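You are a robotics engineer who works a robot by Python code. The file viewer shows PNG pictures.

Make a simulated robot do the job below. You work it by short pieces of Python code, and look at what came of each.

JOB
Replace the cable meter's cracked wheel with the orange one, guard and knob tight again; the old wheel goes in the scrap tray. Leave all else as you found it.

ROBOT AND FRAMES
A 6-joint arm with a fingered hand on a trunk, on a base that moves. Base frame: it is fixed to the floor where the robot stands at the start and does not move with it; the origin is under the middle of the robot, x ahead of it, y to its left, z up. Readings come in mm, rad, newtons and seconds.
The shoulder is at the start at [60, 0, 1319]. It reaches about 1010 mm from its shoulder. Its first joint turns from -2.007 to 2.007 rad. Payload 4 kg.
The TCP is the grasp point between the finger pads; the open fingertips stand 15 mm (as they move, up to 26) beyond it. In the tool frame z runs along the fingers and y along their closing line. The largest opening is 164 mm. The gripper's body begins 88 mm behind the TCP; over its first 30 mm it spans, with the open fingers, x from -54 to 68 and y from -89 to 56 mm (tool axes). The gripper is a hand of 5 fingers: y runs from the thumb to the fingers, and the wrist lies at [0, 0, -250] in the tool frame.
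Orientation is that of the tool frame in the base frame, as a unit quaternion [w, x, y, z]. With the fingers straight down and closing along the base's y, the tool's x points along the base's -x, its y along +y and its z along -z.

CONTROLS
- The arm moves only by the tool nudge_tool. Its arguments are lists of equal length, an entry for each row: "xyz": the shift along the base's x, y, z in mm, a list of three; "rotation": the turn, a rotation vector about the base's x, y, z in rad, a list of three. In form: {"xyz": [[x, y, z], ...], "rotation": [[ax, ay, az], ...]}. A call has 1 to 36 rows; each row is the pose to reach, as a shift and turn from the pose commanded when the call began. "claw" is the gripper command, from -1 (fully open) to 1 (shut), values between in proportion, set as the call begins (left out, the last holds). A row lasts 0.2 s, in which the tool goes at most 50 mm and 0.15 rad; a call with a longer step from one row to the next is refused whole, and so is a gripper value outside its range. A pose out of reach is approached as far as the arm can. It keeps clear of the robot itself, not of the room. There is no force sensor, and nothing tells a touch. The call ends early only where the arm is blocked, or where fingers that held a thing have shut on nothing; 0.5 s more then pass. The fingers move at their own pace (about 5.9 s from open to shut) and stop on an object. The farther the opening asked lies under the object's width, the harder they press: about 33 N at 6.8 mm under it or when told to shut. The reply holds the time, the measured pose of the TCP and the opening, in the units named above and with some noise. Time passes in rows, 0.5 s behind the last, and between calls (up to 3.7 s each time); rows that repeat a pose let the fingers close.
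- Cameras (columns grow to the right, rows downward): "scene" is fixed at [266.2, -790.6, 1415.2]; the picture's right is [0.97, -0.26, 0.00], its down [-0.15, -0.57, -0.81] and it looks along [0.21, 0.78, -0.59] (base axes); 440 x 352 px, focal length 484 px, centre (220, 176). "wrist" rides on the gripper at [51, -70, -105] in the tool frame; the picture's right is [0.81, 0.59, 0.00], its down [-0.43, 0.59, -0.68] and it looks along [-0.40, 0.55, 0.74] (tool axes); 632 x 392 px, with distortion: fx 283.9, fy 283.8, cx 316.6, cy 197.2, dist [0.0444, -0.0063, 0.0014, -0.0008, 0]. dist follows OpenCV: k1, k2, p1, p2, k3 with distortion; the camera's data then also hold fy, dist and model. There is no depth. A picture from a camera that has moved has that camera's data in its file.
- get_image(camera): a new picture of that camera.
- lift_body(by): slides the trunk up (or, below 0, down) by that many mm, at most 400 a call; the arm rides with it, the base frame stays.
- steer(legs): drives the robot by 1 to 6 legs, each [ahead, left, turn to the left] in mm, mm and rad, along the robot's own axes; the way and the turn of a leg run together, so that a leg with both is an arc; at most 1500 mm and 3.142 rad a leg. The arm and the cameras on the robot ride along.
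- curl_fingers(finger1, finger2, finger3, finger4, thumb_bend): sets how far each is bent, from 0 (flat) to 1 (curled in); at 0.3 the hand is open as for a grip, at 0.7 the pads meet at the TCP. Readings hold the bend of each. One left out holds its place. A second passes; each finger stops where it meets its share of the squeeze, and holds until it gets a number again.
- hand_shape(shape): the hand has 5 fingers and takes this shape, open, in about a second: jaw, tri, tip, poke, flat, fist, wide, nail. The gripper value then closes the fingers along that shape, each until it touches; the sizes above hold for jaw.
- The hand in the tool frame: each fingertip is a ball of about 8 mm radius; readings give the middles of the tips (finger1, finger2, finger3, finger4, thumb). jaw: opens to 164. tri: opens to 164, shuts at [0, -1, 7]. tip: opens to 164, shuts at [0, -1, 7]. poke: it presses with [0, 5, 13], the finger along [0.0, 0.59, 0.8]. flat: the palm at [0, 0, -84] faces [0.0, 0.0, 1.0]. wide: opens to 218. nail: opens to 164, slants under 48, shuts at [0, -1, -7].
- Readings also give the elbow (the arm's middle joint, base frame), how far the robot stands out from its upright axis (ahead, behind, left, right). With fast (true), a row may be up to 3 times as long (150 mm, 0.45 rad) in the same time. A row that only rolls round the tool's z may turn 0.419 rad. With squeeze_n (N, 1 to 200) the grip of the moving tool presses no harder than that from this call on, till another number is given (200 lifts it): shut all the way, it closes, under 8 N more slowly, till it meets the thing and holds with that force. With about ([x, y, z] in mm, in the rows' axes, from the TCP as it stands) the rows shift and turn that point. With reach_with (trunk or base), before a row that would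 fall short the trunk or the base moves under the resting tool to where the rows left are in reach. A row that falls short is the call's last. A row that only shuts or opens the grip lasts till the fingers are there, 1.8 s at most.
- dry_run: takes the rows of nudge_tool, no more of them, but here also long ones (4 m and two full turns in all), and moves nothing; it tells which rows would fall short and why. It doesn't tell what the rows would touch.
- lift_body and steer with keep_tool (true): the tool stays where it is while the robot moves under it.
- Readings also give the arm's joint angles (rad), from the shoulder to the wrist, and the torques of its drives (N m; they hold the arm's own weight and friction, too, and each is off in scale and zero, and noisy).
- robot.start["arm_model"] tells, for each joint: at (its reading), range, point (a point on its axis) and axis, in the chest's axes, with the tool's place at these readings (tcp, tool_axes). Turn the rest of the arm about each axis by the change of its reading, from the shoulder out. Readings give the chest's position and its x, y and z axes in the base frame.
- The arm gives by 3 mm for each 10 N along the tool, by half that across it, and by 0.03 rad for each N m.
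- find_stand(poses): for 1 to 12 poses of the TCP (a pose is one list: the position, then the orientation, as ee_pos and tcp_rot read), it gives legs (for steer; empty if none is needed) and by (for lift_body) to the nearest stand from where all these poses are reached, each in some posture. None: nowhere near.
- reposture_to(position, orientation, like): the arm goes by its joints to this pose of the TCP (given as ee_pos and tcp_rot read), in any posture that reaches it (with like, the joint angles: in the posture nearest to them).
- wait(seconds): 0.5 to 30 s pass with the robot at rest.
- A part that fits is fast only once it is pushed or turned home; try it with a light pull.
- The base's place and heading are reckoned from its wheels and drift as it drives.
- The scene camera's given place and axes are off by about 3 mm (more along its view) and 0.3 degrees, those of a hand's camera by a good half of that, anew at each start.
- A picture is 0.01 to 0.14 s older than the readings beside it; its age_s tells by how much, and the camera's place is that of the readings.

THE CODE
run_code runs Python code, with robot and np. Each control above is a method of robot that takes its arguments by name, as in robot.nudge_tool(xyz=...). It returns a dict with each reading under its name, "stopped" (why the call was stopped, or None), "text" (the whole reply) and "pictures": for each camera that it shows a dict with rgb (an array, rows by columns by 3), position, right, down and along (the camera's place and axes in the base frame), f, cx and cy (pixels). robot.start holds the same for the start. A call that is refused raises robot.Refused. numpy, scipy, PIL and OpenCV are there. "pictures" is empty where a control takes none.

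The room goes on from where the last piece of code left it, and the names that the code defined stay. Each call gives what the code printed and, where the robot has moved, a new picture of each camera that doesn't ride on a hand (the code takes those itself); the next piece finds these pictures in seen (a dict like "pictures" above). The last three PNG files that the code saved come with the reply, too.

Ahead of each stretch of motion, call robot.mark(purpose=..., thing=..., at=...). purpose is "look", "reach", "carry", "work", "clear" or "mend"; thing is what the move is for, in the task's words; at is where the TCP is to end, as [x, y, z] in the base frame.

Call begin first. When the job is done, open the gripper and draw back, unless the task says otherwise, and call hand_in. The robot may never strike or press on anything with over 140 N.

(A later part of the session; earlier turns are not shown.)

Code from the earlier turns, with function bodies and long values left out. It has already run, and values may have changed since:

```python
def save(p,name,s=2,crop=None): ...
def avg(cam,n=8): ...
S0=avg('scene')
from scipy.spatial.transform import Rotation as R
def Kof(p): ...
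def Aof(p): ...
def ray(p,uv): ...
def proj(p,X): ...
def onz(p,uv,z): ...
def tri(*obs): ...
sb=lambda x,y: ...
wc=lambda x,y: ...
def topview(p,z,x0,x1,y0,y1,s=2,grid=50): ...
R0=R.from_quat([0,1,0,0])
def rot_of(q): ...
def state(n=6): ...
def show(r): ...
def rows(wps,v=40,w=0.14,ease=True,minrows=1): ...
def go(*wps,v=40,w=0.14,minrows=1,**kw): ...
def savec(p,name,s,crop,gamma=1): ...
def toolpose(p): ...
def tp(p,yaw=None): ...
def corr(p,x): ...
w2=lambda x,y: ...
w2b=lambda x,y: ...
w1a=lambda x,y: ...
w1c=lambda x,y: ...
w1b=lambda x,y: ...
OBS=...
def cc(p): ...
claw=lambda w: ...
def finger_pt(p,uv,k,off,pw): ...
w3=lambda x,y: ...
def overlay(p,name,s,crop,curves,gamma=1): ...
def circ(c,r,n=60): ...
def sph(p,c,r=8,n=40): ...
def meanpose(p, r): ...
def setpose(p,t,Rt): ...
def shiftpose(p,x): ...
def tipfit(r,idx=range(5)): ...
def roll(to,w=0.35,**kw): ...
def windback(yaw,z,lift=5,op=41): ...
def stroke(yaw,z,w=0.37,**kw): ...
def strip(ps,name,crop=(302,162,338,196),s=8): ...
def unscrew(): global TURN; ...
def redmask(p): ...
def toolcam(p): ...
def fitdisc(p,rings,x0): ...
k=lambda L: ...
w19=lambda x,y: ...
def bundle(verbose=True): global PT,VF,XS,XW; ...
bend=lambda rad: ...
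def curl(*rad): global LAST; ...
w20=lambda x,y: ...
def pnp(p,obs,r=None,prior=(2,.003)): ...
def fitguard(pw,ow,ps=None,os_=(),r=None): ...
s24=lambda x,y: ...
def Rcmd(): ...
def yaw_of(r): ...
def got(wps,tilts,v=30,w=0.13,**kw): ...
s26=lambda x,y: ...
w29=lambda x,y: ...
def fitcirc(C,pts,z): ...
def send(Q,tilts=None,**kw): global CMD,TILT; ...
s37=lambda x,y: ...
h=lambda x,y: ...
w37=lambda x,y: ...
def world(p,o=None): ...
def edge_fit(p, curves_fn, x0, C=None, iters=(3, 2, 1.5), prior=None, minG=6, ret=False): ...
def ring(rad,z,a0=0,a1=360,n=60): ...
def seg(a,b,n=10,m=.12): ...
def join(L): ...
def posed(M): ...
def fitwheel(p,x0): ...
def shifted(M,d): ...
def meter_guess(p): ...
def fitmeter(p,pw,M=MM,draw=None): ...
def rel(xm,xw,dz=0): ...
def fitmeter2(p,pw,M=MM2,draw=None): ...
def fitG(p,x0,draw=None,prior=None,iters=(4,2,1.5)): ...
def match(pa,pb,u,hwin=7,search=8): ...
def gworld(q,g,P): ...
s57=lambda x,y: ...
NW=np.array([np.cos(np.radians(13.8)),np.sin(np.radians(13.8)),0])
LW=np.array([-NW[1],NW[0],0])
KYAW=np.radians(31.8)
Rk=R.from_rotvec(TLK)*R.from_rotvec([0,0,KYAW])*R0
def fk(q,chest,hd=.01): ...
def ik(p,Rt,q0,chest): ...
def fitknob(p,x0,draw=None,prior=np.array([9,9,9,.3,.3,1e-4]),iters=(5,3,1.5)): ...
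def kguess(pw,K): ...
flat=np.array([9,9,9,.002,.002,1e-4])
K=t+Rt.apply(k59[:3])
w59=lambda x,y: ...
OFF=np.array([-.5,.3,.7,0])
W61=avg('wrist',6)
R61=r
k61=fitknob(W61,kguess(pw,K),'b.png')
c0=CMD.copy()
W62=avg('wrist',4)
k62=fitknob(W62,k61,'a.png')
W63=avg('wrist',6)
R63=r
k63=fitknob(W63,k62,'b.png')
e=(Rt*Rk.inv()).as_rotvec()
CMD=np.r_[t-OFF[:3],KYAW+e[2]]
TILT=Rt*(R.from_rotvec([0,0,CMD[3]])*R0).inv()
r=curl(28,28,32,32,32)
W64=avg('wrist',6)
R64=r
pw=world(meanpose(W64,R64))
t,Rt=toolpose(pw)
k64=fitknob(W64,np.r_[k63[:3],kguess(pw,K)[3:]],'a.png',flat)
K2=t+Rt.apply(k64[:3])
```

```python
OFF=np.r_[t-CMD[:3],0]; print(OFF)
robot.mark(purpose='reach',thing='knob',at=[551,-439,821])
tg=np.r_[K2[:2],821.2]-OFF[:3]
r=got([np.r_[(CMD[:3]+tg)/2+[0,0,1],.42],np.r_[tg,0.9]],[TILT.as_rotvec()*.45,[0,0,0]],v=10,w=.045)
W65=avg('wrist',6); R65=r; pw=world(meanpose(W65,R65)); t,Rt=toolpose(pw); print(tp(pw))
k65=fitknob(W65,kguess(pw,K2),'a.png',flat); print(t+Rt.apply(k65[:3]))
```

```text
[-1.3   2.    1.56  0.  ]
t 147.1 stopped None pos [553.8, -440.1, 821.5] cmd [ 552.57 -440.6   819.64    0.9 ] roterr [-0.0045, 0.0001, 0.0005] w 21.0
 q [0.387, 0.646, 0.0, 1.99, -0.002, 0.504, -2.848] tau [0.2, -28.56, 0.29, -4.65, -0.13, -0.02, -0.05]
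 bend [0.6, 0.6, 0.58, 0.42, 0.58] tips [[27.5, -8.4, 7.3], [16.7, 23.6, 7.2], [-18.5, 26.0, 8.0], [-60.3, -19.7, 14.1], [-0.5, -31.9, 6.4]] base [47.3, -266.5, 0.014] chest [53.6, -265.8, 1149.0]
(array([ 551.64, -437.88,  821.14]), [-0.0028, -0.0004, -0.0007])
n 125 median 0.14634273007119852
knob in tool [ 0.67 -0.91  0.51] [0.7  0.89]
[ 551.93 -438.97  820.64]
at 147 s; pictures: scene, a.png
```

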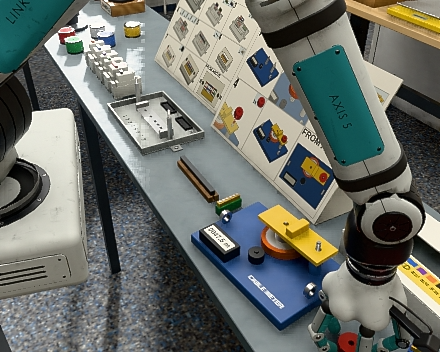

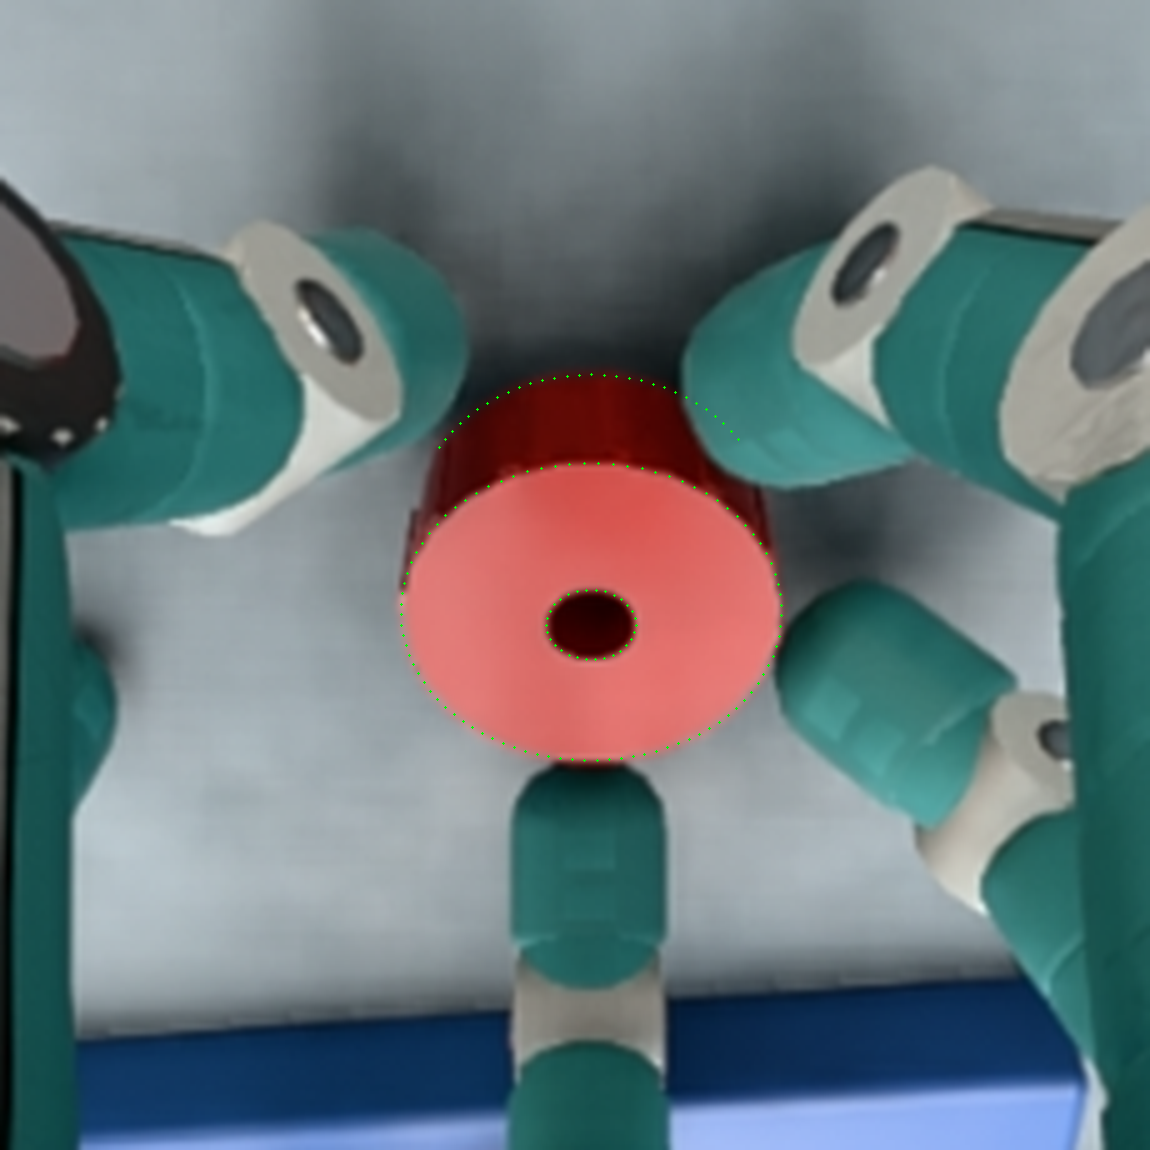

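```python
d=Rcmd().apply([.6,-1.1,0])
r=send([CMD+np.r_[d*min(1,(i+1)/4),0]+[0,0,z,0] for i,z in enumerate((4,7,7.5,7.5,7,6.5,6,5,4,3,2,1,0,-.8))],claw=claw(46),squeeze_n=7)
W66=avg('wrist',6); R66=r; pw=world(meanpose(W66,R66)); t,Rt=toolpose(pw); print(tp(pw),r['shape'])
k66=fitknob(W66,kguess(pw,K2),'a.png',flat); print(t+Rt.apply(k66[:3]))
```

```text
t 150.4 stopped None pos [553.6, -443.1, 820.1] cmd [ 553.06 -441.75  818.84    0.9 ] roterr [-0.0045, 0.0001, 0.0005] w 46.5
 q [0.389, 0.654, 0.0, 1.983, -0.003, 0.504, -2.848] tau [-0.6, -29.42, 0.35, -4.96, -0.18, -0.1, -0.02]
 bend [0.59, 0.59, 0.59, 0.59, 0.59] tips [[28.6, -9.8, 5.6], [17.8, 24.5, 6.7], [-17.9, 24.9, 5.9], [-30.3, -9.9, 6.3], [-0.3, -30.7, 6.1]] base [47.3, -266.5, 0.014] chest [53.6, -265.9, 1149.0]
(array([ 552.63, -440.83,  819.89]), [-0.0036, -0.0001, -0.0017]) jaw
n 133 median 0.14865829265226652
knob in tool [-0.43  1.09 -1.56] [0.63 0.4 ]
[ 552.04 -439.81  821.44]
at 150 s; pictures: scene, a.png
```

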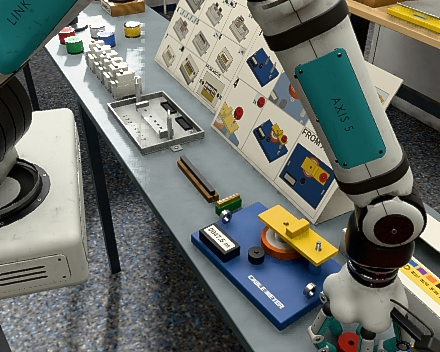

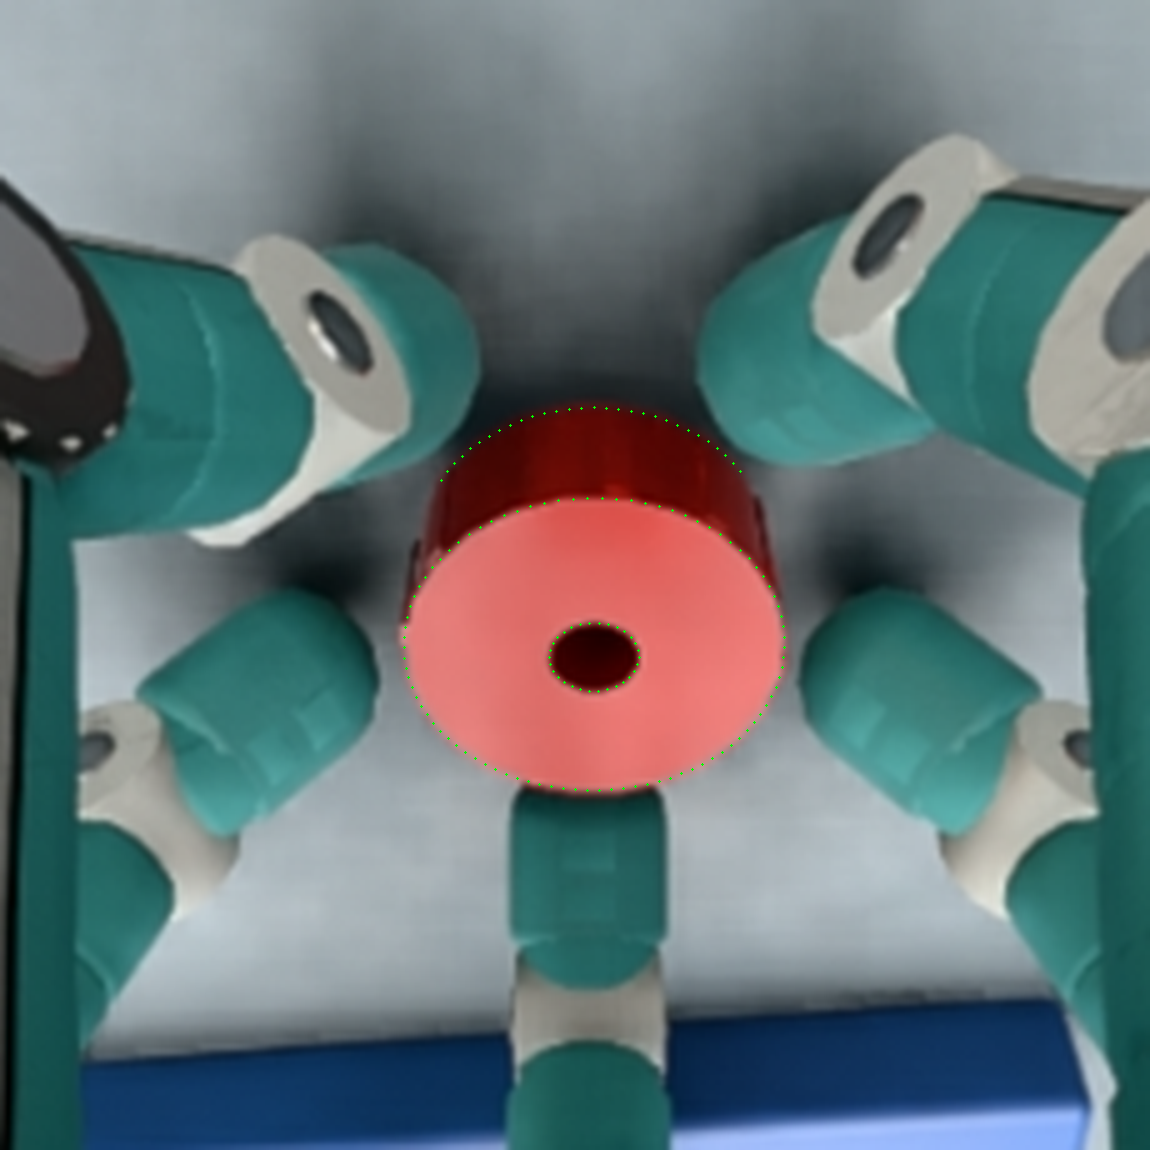

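```python
r=send([CMD,CMD],claw=claw(26),squeeze_n=8); print(tipfit(r))
W67=avg('wrist',4); k67=fitknob(W67,k66)
robot.mark(purpose='carry',thing='knob',at=[557,-298,894])
r=send([CMD+[0,0,z,0] for z in (3,9,16)]); print(tipfit(r))
W68=avg('wrist',6); R68=r; k68=fitknob(W68,k67,'a.png')
```

```text
t 151.7 stopped None pos [553.6, -443.0, 820.1] cmd [ 553.06 -441.75  818.84    0.9 ] roterr [-0.0045, 0.0001, 0.0005] w 32.3
 q [0.389, 0.654, 0.0, 1.983, -0.003, 0.504, -2.848] tau [-0.31, -29.25, 0.43, -5.11, -0.17, 0.03, -0.06]
 bend [0.63, 0.63, 0.63, 0.63, 0.62] tips [[23.1, -8.9, 5.5], [14.0, 18.8, 6.2], [-13.6, 19.2, 6.4], [-21.5, -7.4, 6.3], [-0.3, -21.8, 6.2]] base [47.3, -266.5, 0.014] chest [53.6, -265.9, 1149.0]
(array([ 0.77,  0.55, 23.27]), array([-0.91, -0.26,  0.  ]), array([ 0.98, -0.73,  0.27,  0.37, -0.89]))
n 81 median 0.1531794193149276
knob in tool [ 0.62 -0.42 -3.35] [0.86 0.79]
t 152.7 stopped None pos [552.1, -443.3, 835.1] cmd [ 553.06 -441.75  834.84    0.9 ] roterr [-0.0045, 0.0001, 0.0005] w 32.9
 q [0.389, 0.614, 0.0, 1.993, -0.003, 0.532, -2.85] tau [-0.18, -28.42, 0.58, -5.53, -0.24, 0.07, -0.03]
 bend [0.63, 0.63, 0.63, 0.63, 0.62] tips [[23.7, -6.7, 5.7], [13.9, 19.4, 6.3], [-13.6, 19.2, 6.4], [-21.5, -7.4, 6.3], [-0.3, -21.8, 6.2]] base [47.3, -266.5, 0.014] chest [53.5, -265.8, 1149.0]
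(array([ 0.8 ,  0.75, 23.32]), array([-1.09, -0.16,  0.  ]), array([ 0.76, -0.53,  0.09,  0.43, -0.74]))
n 83 median 0.14371390266076375
knob in tool [ 0.33  0.08 -2.78] [1.48 0.48]
at 153 s; pictures: scene, a.png
```

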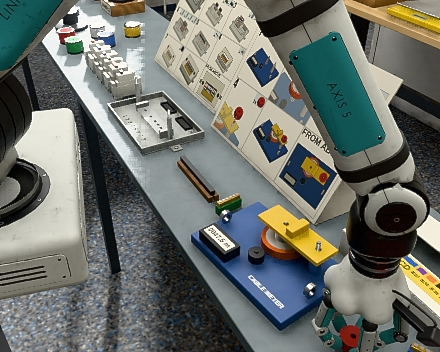

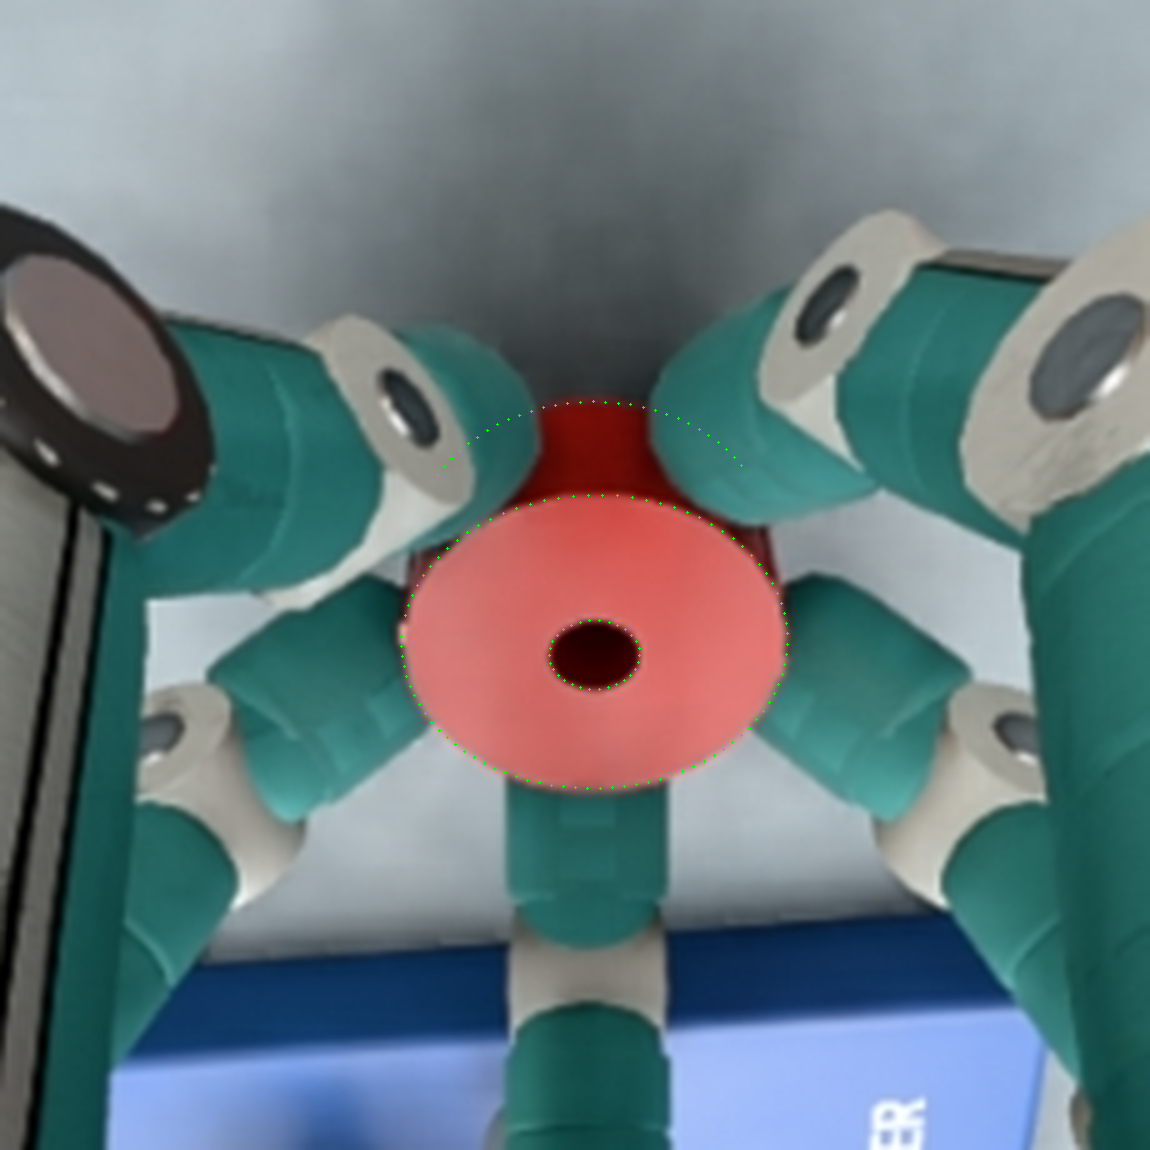

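```python
OFF=np.array([-.8,1.3,1.2,0]); SY=1.26
r=got([[554,-425,890,.98],[557,-345,938,1.15],[558.2,-299.2,938,SY]],[[0,0,0]]*3,v=[25,30,20])
W69=avg('wrist',8); R69=r; S69=avg('scene',8); k69=fitknob(W69,k68); pw=world(meanpose(W69,R69)); print(tp(pw)); savec(W69,'a.png',5,(200,20,440,250),1.2); save(S69,'c.png',8,(250,160,380,300))
```

```text
t 155.0 stopped None pos [559.3, -299.6, 939.3] cmd [ 558.2  -299.2   938.      1.26] roterr [-0.0016, -0.0012, 0.0026] w 33.2
 q [0.086, 0.333, 0.0, 2.091, -0.003, 0.714, -2.908] tau [-0.05, -23.81, 0.51, -6.99, -0.13, -0.04, -0.02]
 bend [0.63, 0.63, 0.63, 0.63, 0.62] tips [[22.8, -8.1, 5.8], [13.7, 18.6, 6.4], [-13.6, 19.2, 6.4], [-21.5, -7.4, 6.3], [-0.3, -21.8, 6.2]] base [47.3, -266.5, 0.014] chest [53.4, -265.2, 1149.0]
n 83 median 0.1378385786235896
knob in tool [ 0.36  0.02 -2.6 ] [0.43 0.15]
(array([ 557.92, -297.42,  939.34]), [-0.0026, -0.0022, 0.0018])
at 155 s; pictures: scene, a.png, c.png
```

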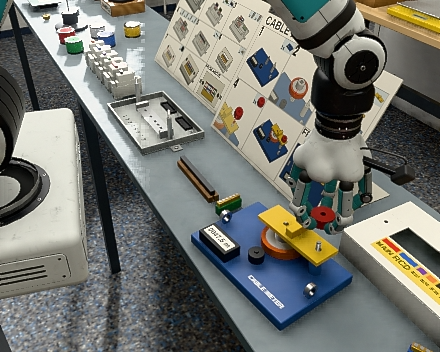

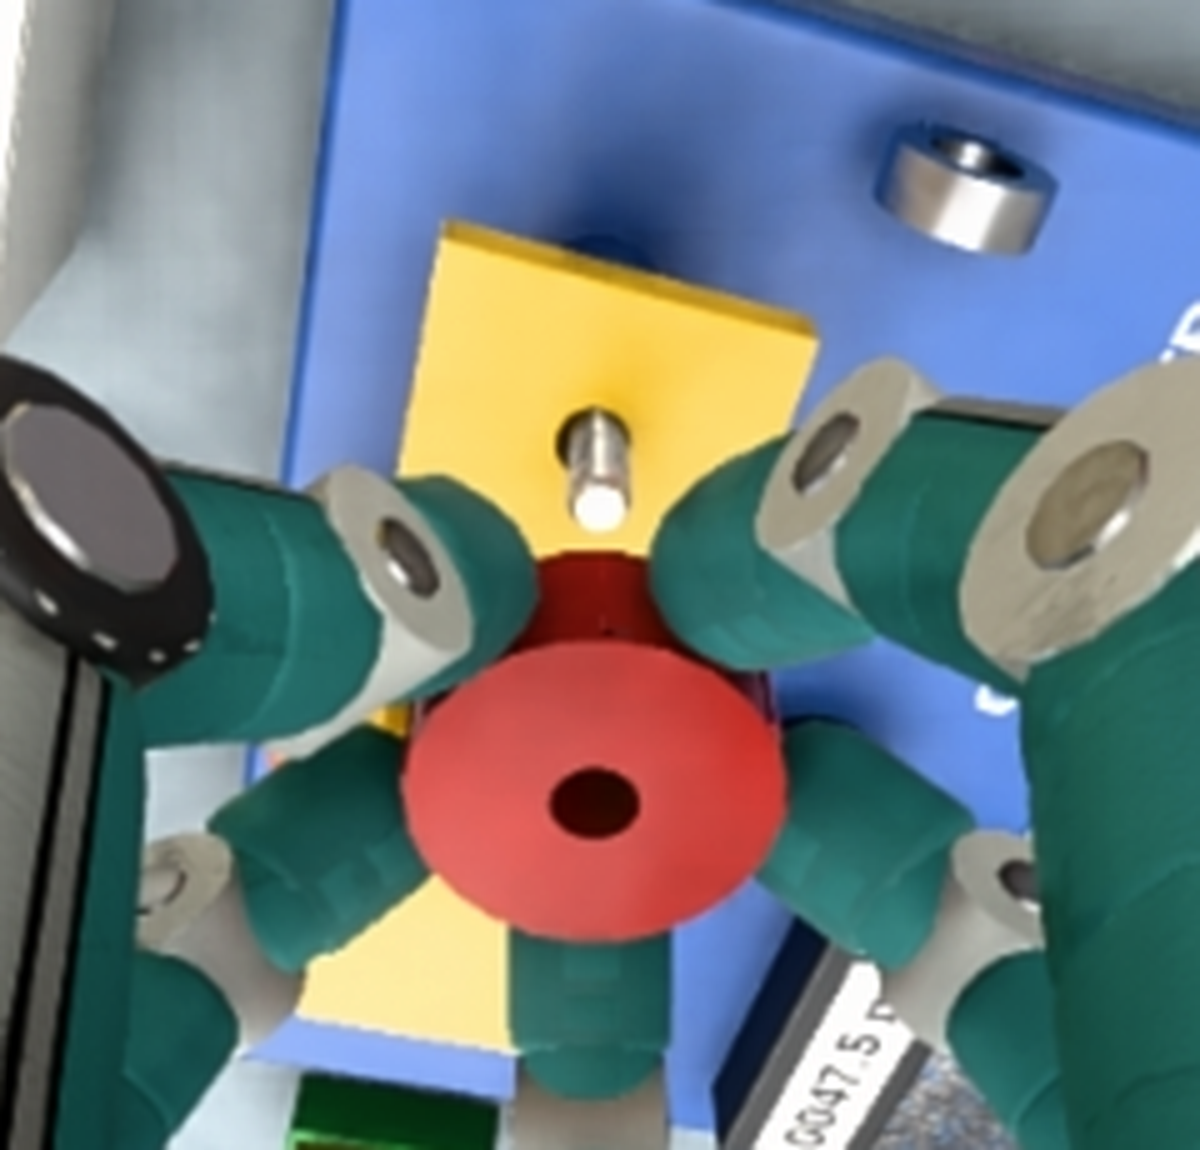

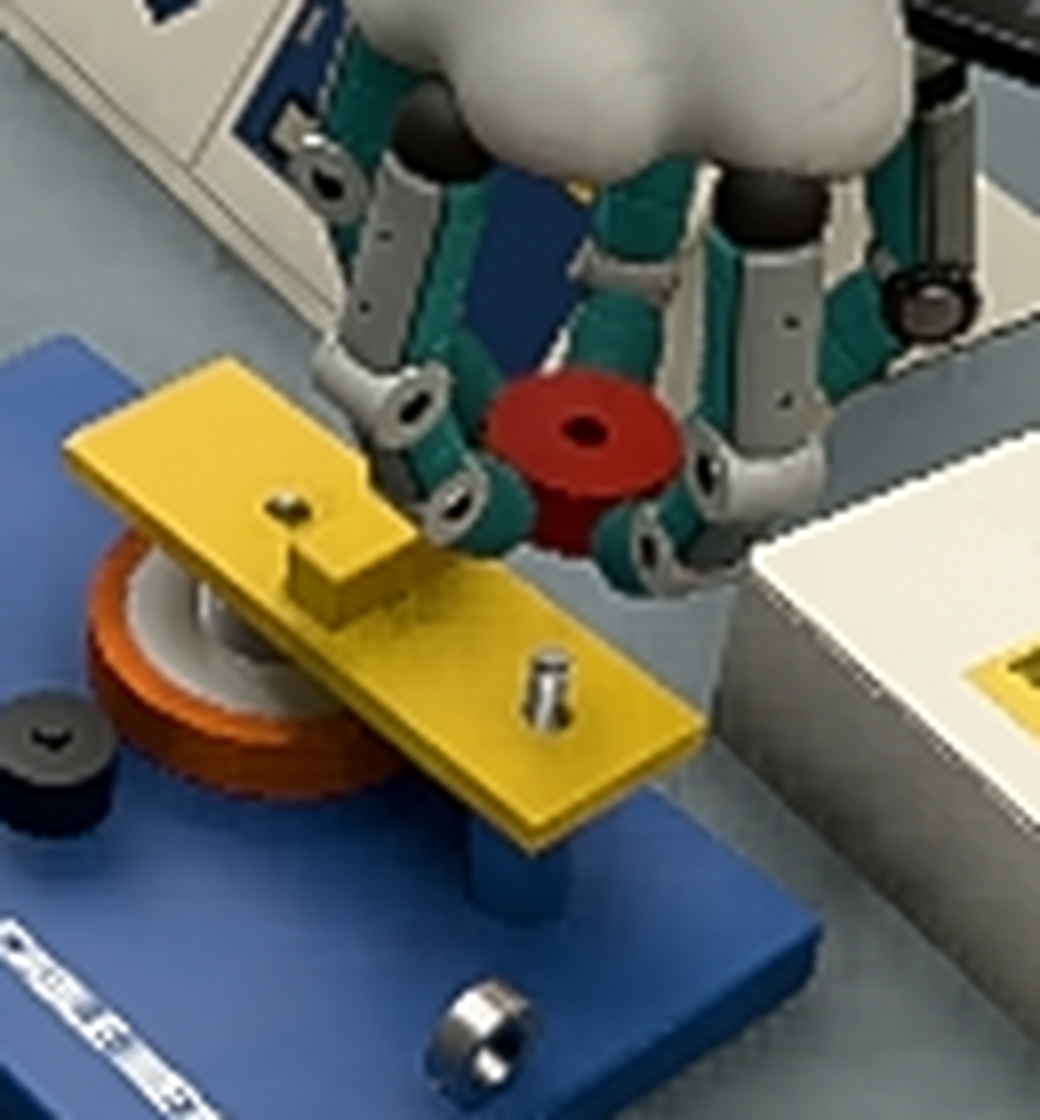

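```python
w69=lambda x,y:np.array([200+x/5,20+y/5]); s69=lambda x,y:np.array([250+x/8,160+y/8])
C=cc(pw); Sc=cc(S69); t,Rt=toolpose(pw)
a,ea=tri((C,w69(595,803)),(Sc,s69(585,429))); b,eb=tri((C,w69(599,508)),(Sc,s69(551,659)))
print('knob',a,ea,t+Rt.apply(k69[:3]),'stud',b,eb)
for z in (884,885,886): print(z,onz(C,w69(599,508),z),onz(cc(VF['W19']),OBS['stud']['W19'],z),onz(cc(VF['W2']),w2(1002,573),z),onz(cc(VF['W3']),w3(715,468),z))
print('hole',onz(C,w69(594,443),869),'corners',onz(C,w69(443,238),869),onz(C,w69(820,343),869))
```

```text
knob [ 557.47 -297.14  941.99] [array([-0.3,  1.4]), array([0.2, 0.4])] [ 557.79 -297.75  941.94] stud [ 557.2  -298.3   884.68] [array([-0. ,  0.4]), array([0.1, 0.1])]
884 [ 557.14 -298.26  884.  ] [ 557.63 -297.85  884.  ] [ 556.72 -297.98  884.  ] [ 556.39 -296.87  884.  ]
885 [ 557.46 -298.68  885.  ] [ 557.34 -298.11  885.  ] [ 557.06 -297.72  885.  ] [ 556.86 -297.16  885.  ]
886 [ 557.77 -299.09  886.  ] [ 557.05 -298.36  886.  ] [ 557.39 -297.46  886.  ] [ 557.33 -297.45  886.  ]
hole [ 558.42 -299.07  869.  ] corners [ 587.86 -308.89  869.  ] [ 543.47 -326.07  869.  ]
at 155 s; pictures: none, as the robot has not moved
```

```python
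KX,KY=558.2,-300.5
r=go([KX,KY,906,SY],v=10)
W70=avg('wrist',8); R70=r; S70=avg('scene',8); k70=fitknob(W70,k69); pw=world(meanpose(W70,R70)); print(tp(pw)); savec(W70,'a.png',5,(200,20,440,300),1.2); save(S70,'c.png',8,(250,160,380,300))
```

```text
t 156.1 stopped None pos [558.1, -300.5, 907.1] cmd [ 558.2  -300.5   906.      1.26] roterr [-0.0012, 0.0016, 0.0014] w 33.2
 q [0.089, 0.403, 0.0, 2.098, -0.002, 0.639, -2.913] tau [-0.27, -25.8, 0.39, -5.91, -0.28, -0.08, 0.02]
 bend [0.63, 0.63, 0.63, 0.63, 0.62] tips [[22.1, -8.2, 6.3], [13.7, 18.6, 6.4], [-13.6, 19.2, 6.4], [-21.5, -7.4, 6.3], [-0.3, -21.8, 6.2]] base [47.3, -266.5, 0.014] chest [53.5, -265.1, 1149.0]
n 79 median 0.13124194942857778
knob in tool [ 0.2  -0.06 -2.71] [0.53 0.5 ]
(array([ 556.96, -298.6 ,  906.58]), [-0.0019, 0.0012, 0.0019])
at 156 s; pictures: scene, a.png, c.png
```

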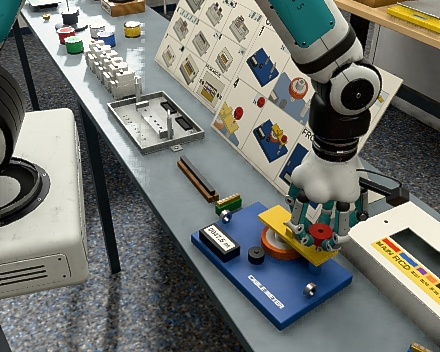

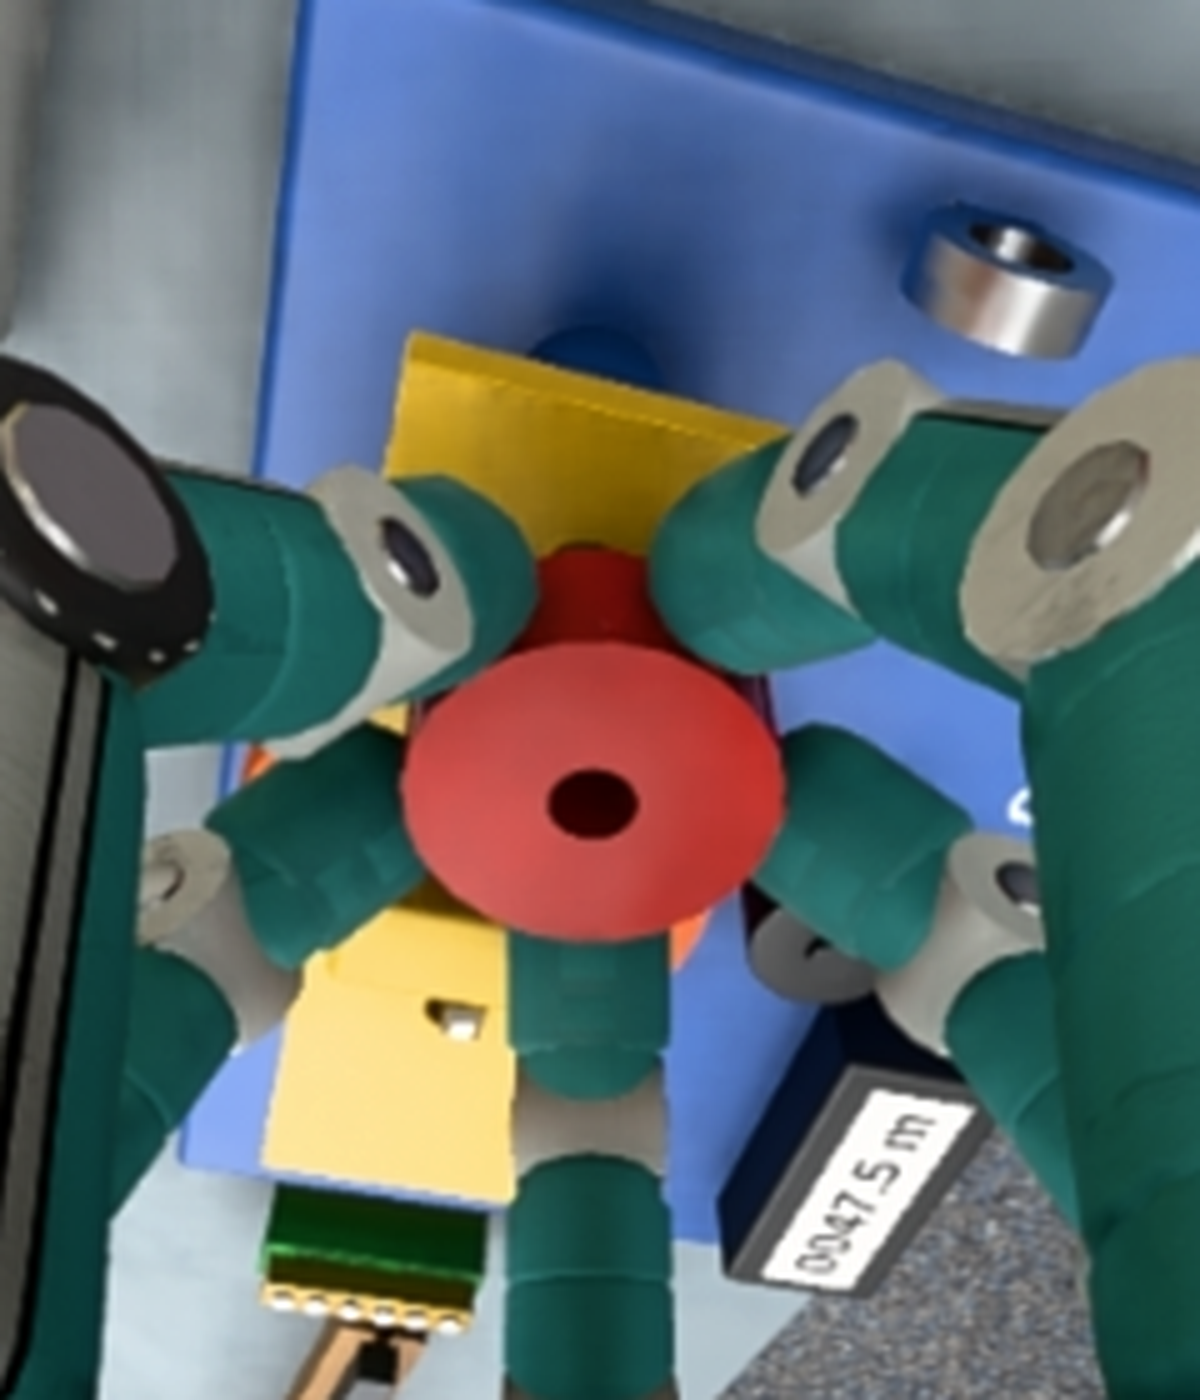

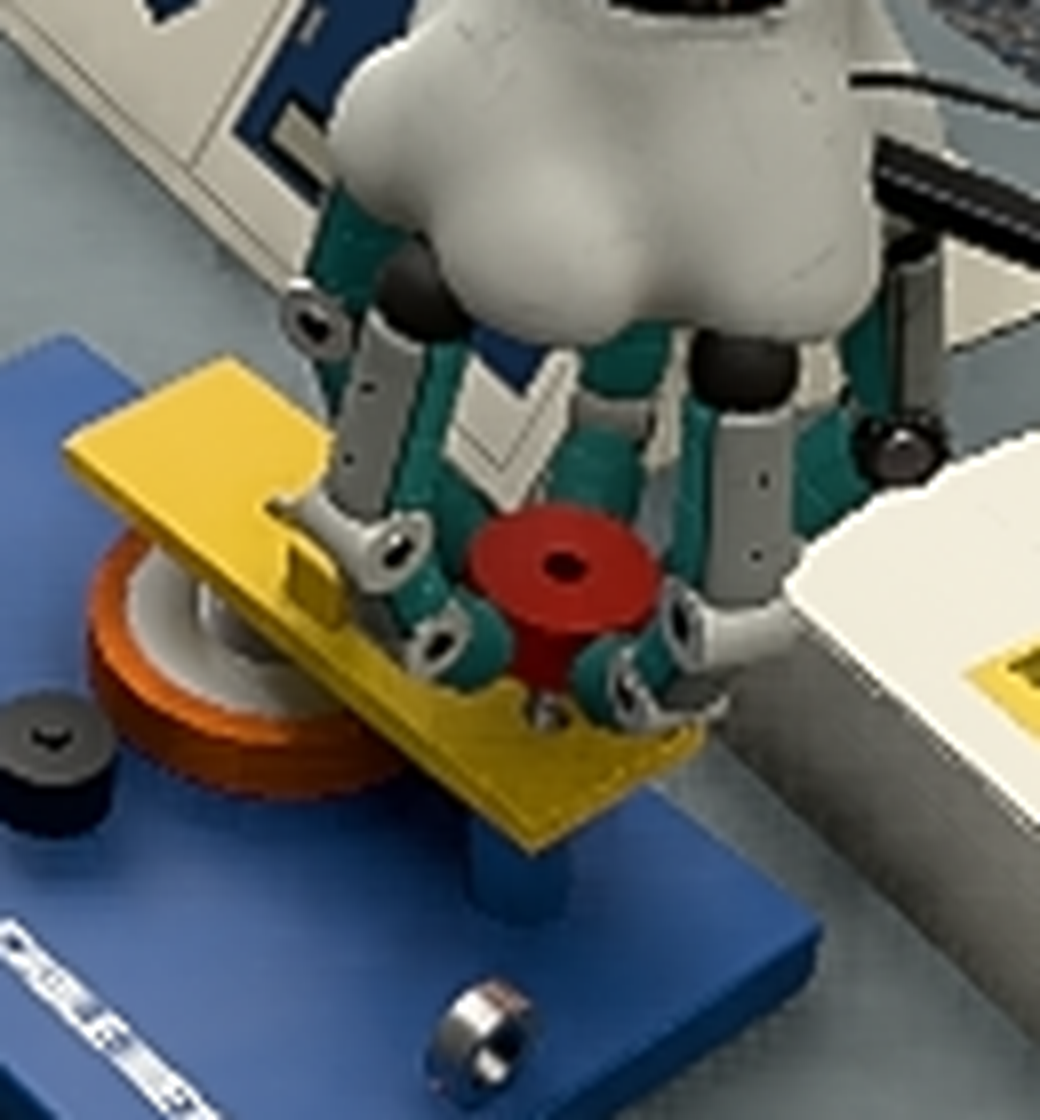

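```python
print(tri((cc(pw),w69(593,803)),(Sc,s69(566,566))))
KX+=.2
r=send([[KX,KY,z,SY] for z in (904.5,902.5,900.5,898.5,896.5)])
W71=avg('wrist',6); R71=r; k71=fitknob(W71,k70); pw=world(meanpose(W71,R71)); print(tp(pw)); savec(W71,'a.png',4,(200,50,440,280),1.2)
```

```text
(array([ 556.96, -298.7 ,  909.41]), [array([-0.2,  0.7]), array([0.1, 0.2])])
t 157.6 stopped None pos [558.3, -302.0, 896.6] cmd [ 558.4  -300.5   896.5     1.26] roterr [0.0012, -0.0016, 0.0014] w 33.2
 q [0.089, 0.426, 0.0, 2.094, 0.0, 0.618, -2.913] tau [-0.2, -24.65, 0.86, -5.94, -0.33, -0.12, -0.01]
 bend [0.63, 0.63, 0.63, 0.63, 0.62] tips [[22.1, -8.2, 6.3], [12.9, 19.9, 5.5], [-13.6, 19.2, 6.4], [-21.5, -7.4, 6.3], [-0.3, -21.8, 6.2]] base [47.3, -266.5, 0.014] chest [53.4, -265.2, 1149.0]
n 80 median 0.15515639664680644
knob in tool [ 0.29 -0.2  -2.97] [0.8  0.46]
(array([ 557.78, -299.15,  896.59]), [-0.0, -0.0011, 0.0014])
at 158 s; pictures: scene, a.png
```

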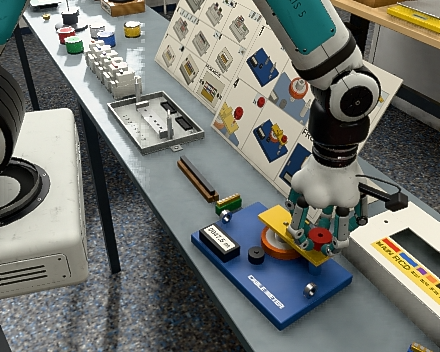

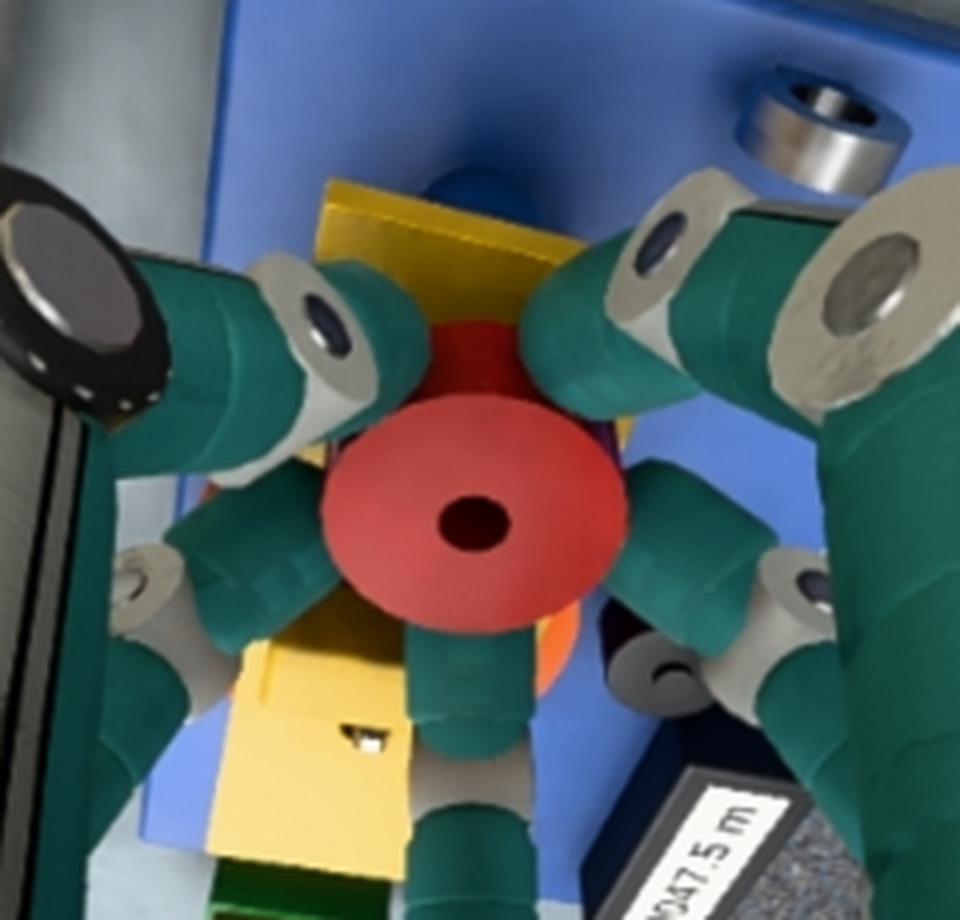

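```python
r=send([[KX,KY,z,SY] for z in (894.5,892.5,890.6)])
W72=avg('wrist',6); R72=r; k72=fitknob(W72,k71); pw=world(meanpose(W72,R72)); print(tp(pw)); savec(W72,'a.png',4,(200,80,440,300),1.0)
S72=avg('scene',8)
def knobz(p,z0=892):
    M=join([ring(18,0,n=60),ring(4.25,0,n=24)]); f=lambda x:(M[0]+[557.3+x[1],-297.7,x[0]],M[1])
    return edge_fit(p,f,np.array([z0,0.]),iters=(1.5,1,1)).round(2)
print('start',knobz(S0,889),'now',knobz(S72,894))
strip([S0,S72],'b.png',(295,220,345,265),10)
```

```text
t 158.6 stopped None pos [559.2, -300.6, 892.3] cmd [ 558.4  -300.5   890.6     1.26] roterr [-0.0016, -0.0012, 0.0014] w 33.5
 q [0.089, 0.438, 0.0, 2.094, -0.002, 0.607, -2.911] tau [-0.5, -23.87, 0.49, -6.2, 0.12, -0.09, -0.04]
 bend [0.63, 0.63, 0.63, 0.63, 0.62] tips [[23.4, -7.2, 4.1], [14.2, 19.2, 6.3], [-13.6, 19.2, 6.4], [-21.5, -7.4, 6.3], [-0.3, -21.8, 6.2]] base [47.3, -266.5, 0.014] chest [53.3, -265.2, 1149.0]
n 82 median 0.12400150010307645
knob in tool [ 0.42  0.19 -3.16] [0.97 0.37]
(array([ 558.21, -297.97,  891.75]), [-0.0024, -0.0013, 0.0008])
n 79 median 0.18286269878740946
n 57 median 0.1791405858433564
start [888.96   0.2 ] now [893.98   0.29]
at 159 s; pictures: scene, a.png, b.png
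```

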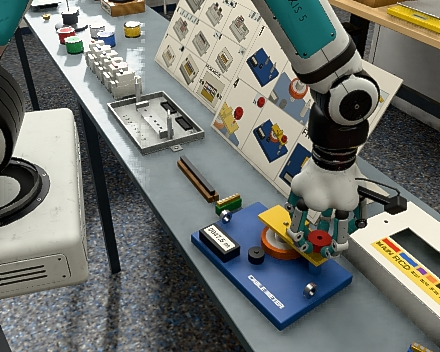

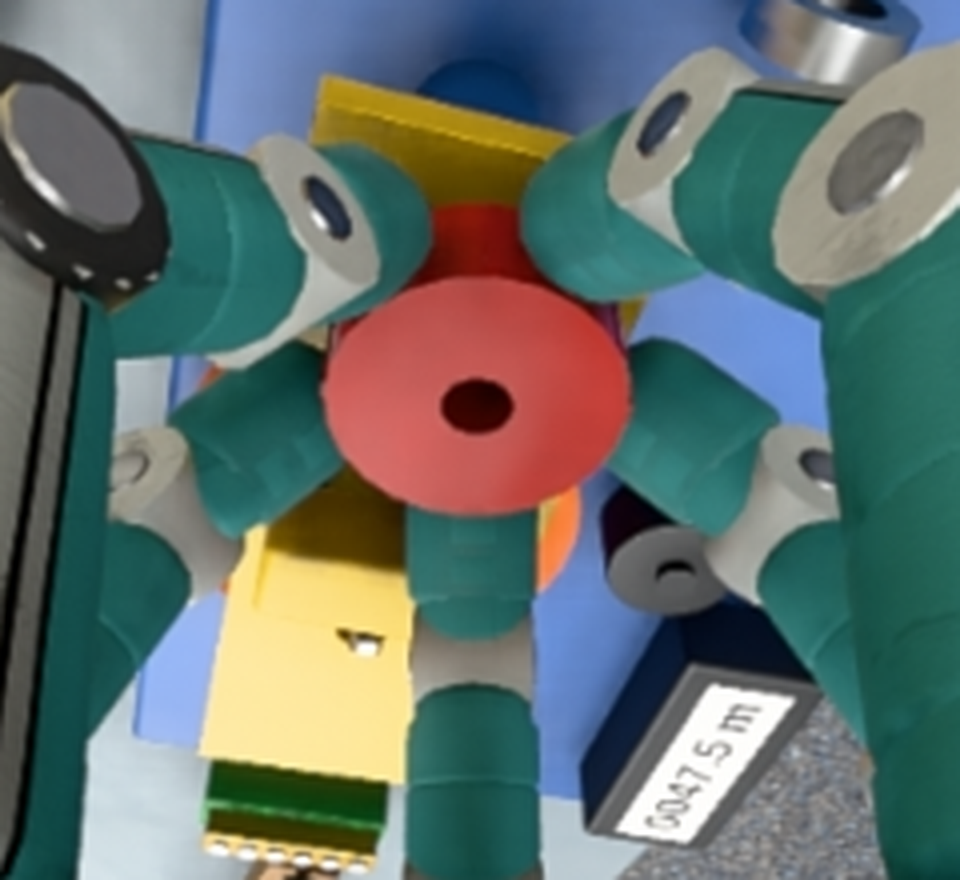

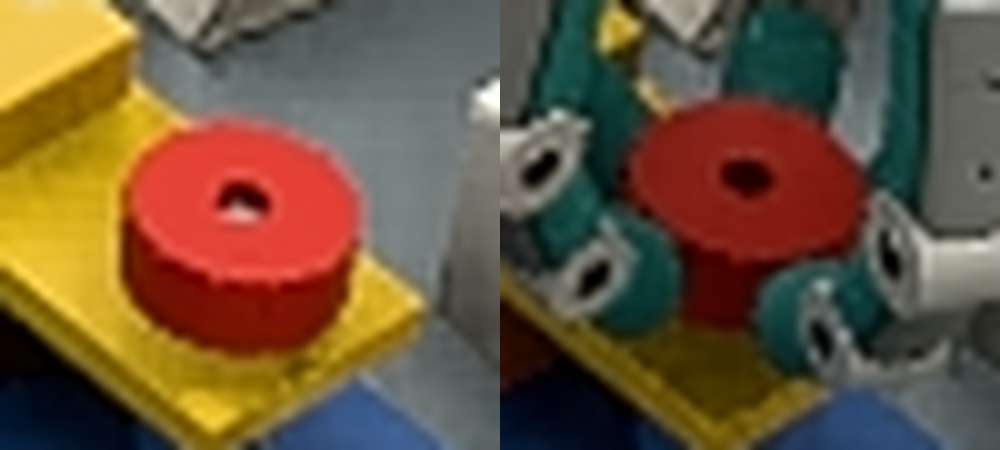

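```python
robot.mark(purpose='work',thing='knob',at=[557,-298,888])
def turn(yaw,z,w=0.37,pre=0,**kw):
    n=int(np.ceil(abs(yaw-CMD[3])/w))+1; k=np.ones(n); k[0]=k[-1]=.5; t=np.cumsum(k)/k.sum()
    Q=CMD+np.outer(t,np.array([KX,KY,z,yaw])-CMD)
    return send(np.vstack([CMD]*pre+[Q]),**kw)
EY=-4.56
r=turn(EY,889.0,squeeze_n=14); print(tipfit(r))
W73=avg('wrist',6); R73=r; pw=world(meanpose(W73,R73)); print(tp(pw)); savec(W73,'a.png',4,(200,80,440,300),1.0)
S73=avg('scene',8); print(knobz(S73,893)); strip([S0,S72,S73],'b.png',(295,220,345,265),8)
```

```text
t 162.4 stopped None pos [558.9, -301.7, 891.6] cmd [ 558.4  -300.5   889.     -4.56] roterr [-0.0002, 0.0028, 0.0048] w 33.0
 q [0.087, 0.442, 0.0, 2.091, -0.002, 0.611, 2.906] tau [-1.21, -22.5, 0.64, -5.04, 0.14, 0.38, -0.01]
 bend [0.63, 0.63, 0.63, 0.64, 0.62] tips [[21.9, -6.3, 5.4], [12.1, 18.0, 5.6], [-13.1, 18.0, 5.9], [-21.3, -6.8, 6.1], [-0.3, -20.8, 5.3]] base [47.3, -266.5, 0.014] chest [53.4, -265.5, 1149.0]
(array([ 0.04,  0.32, 21.98]), array([-0.31, -0.09,  0.  ]), array([ 0.87, -0.58,  0.05,  0.52, -0.85]))
(array([ 557.36, -298.97,  891.3 ]), [-0.0001, 0.0034, 0.0038])
n 45 median 0.19878901466475316
[893.12  -0.05]
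at 162 s; pictures: scene, a.png, b.png
```

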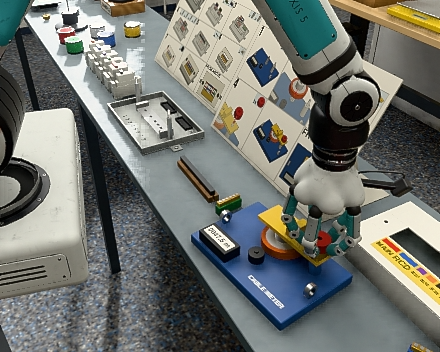

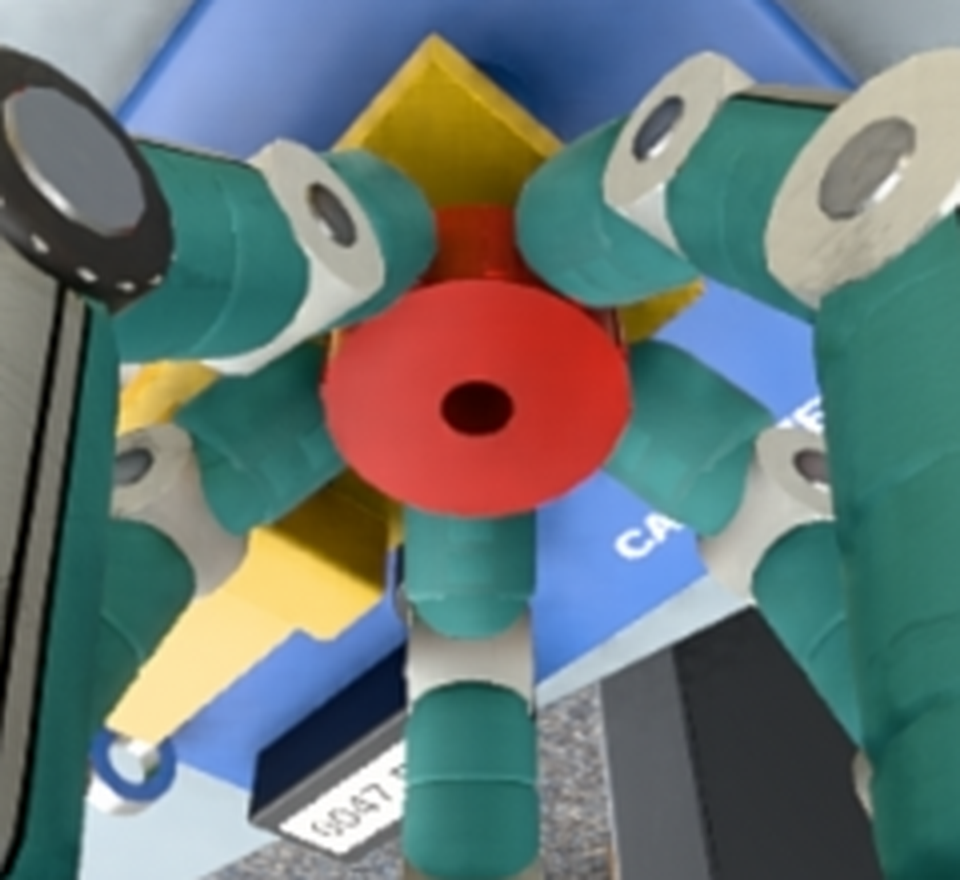

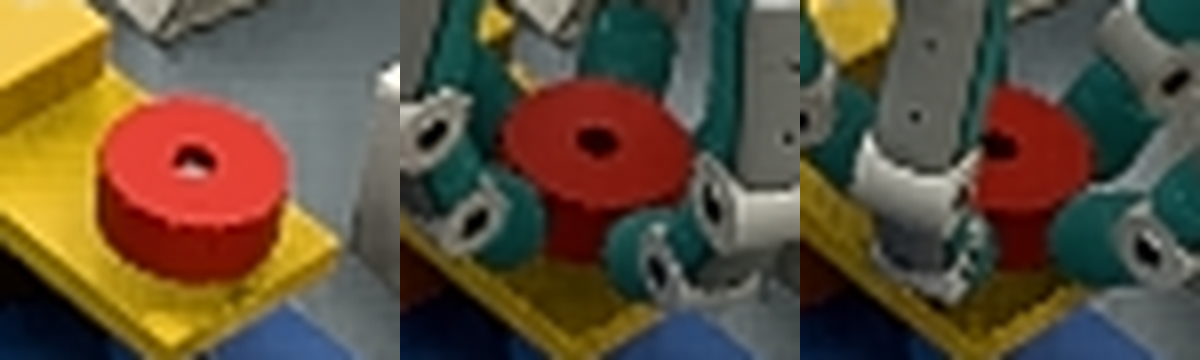

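```python
KY=-300.3
def wind(yaw,z,lift=2,op=41):
    n=int(np.ceil(abs(yaw-CMD[3])/0.39))+1; k=np.ones(n); k[0]=k[-1]=.5; t=np.cumsum(k)/k.sum()
    Q=CMD+np.outer(t,np.array([KX,KY,z,yaw])-CMD); top=max(z,CMD[2])+lift; Q[:,2]=top; Q[0,2]=(CMD[2]+top)/2; Q[-1,2]=z; Q[-2,2]=(z+top)/2
    return send(np.vstack([CMD,Q]),claw=claw(op))
top=892.85
for i in range(2):
    r=wind(SY,top-1.2,lift=1.5); Sx=avg('scene',8); print('height',knobz(Sx,top))
    r=turn(EY,top-1.2-1.16-.8,pre=1,claw=claw(24),squeeze_n=14); top-=1.16; print(tipfit(r))
W74=avg('wrist',6); R74=r; savec(W74,'a.png',4,(200,80,440,300),1.0); S74=avg('scene',8); print(knobz(S74,top))
```

```text
Traceback (most recent call last):
  File "code89", line 9, in <module>
    r=wind(SY,top-1.2,lift=1.5); Sx=avg('scene',8); print('height',knobz(Sx,top))
  File "code89", line 6, in wind
    return send(np.vstack([CMD,Q]),claw=claw(op))
  File "code46", line 6, in send
    r=_send(Q,tilts,**kw)
  File "code38", line 13, in send
    r=robot.nudge_tool(xyz=D[:,:3].tolist(),rotation=rot,**kw)
Refused: row 2 steps farther than a row can; nothing moved
at 162 s; pictures: scene
```

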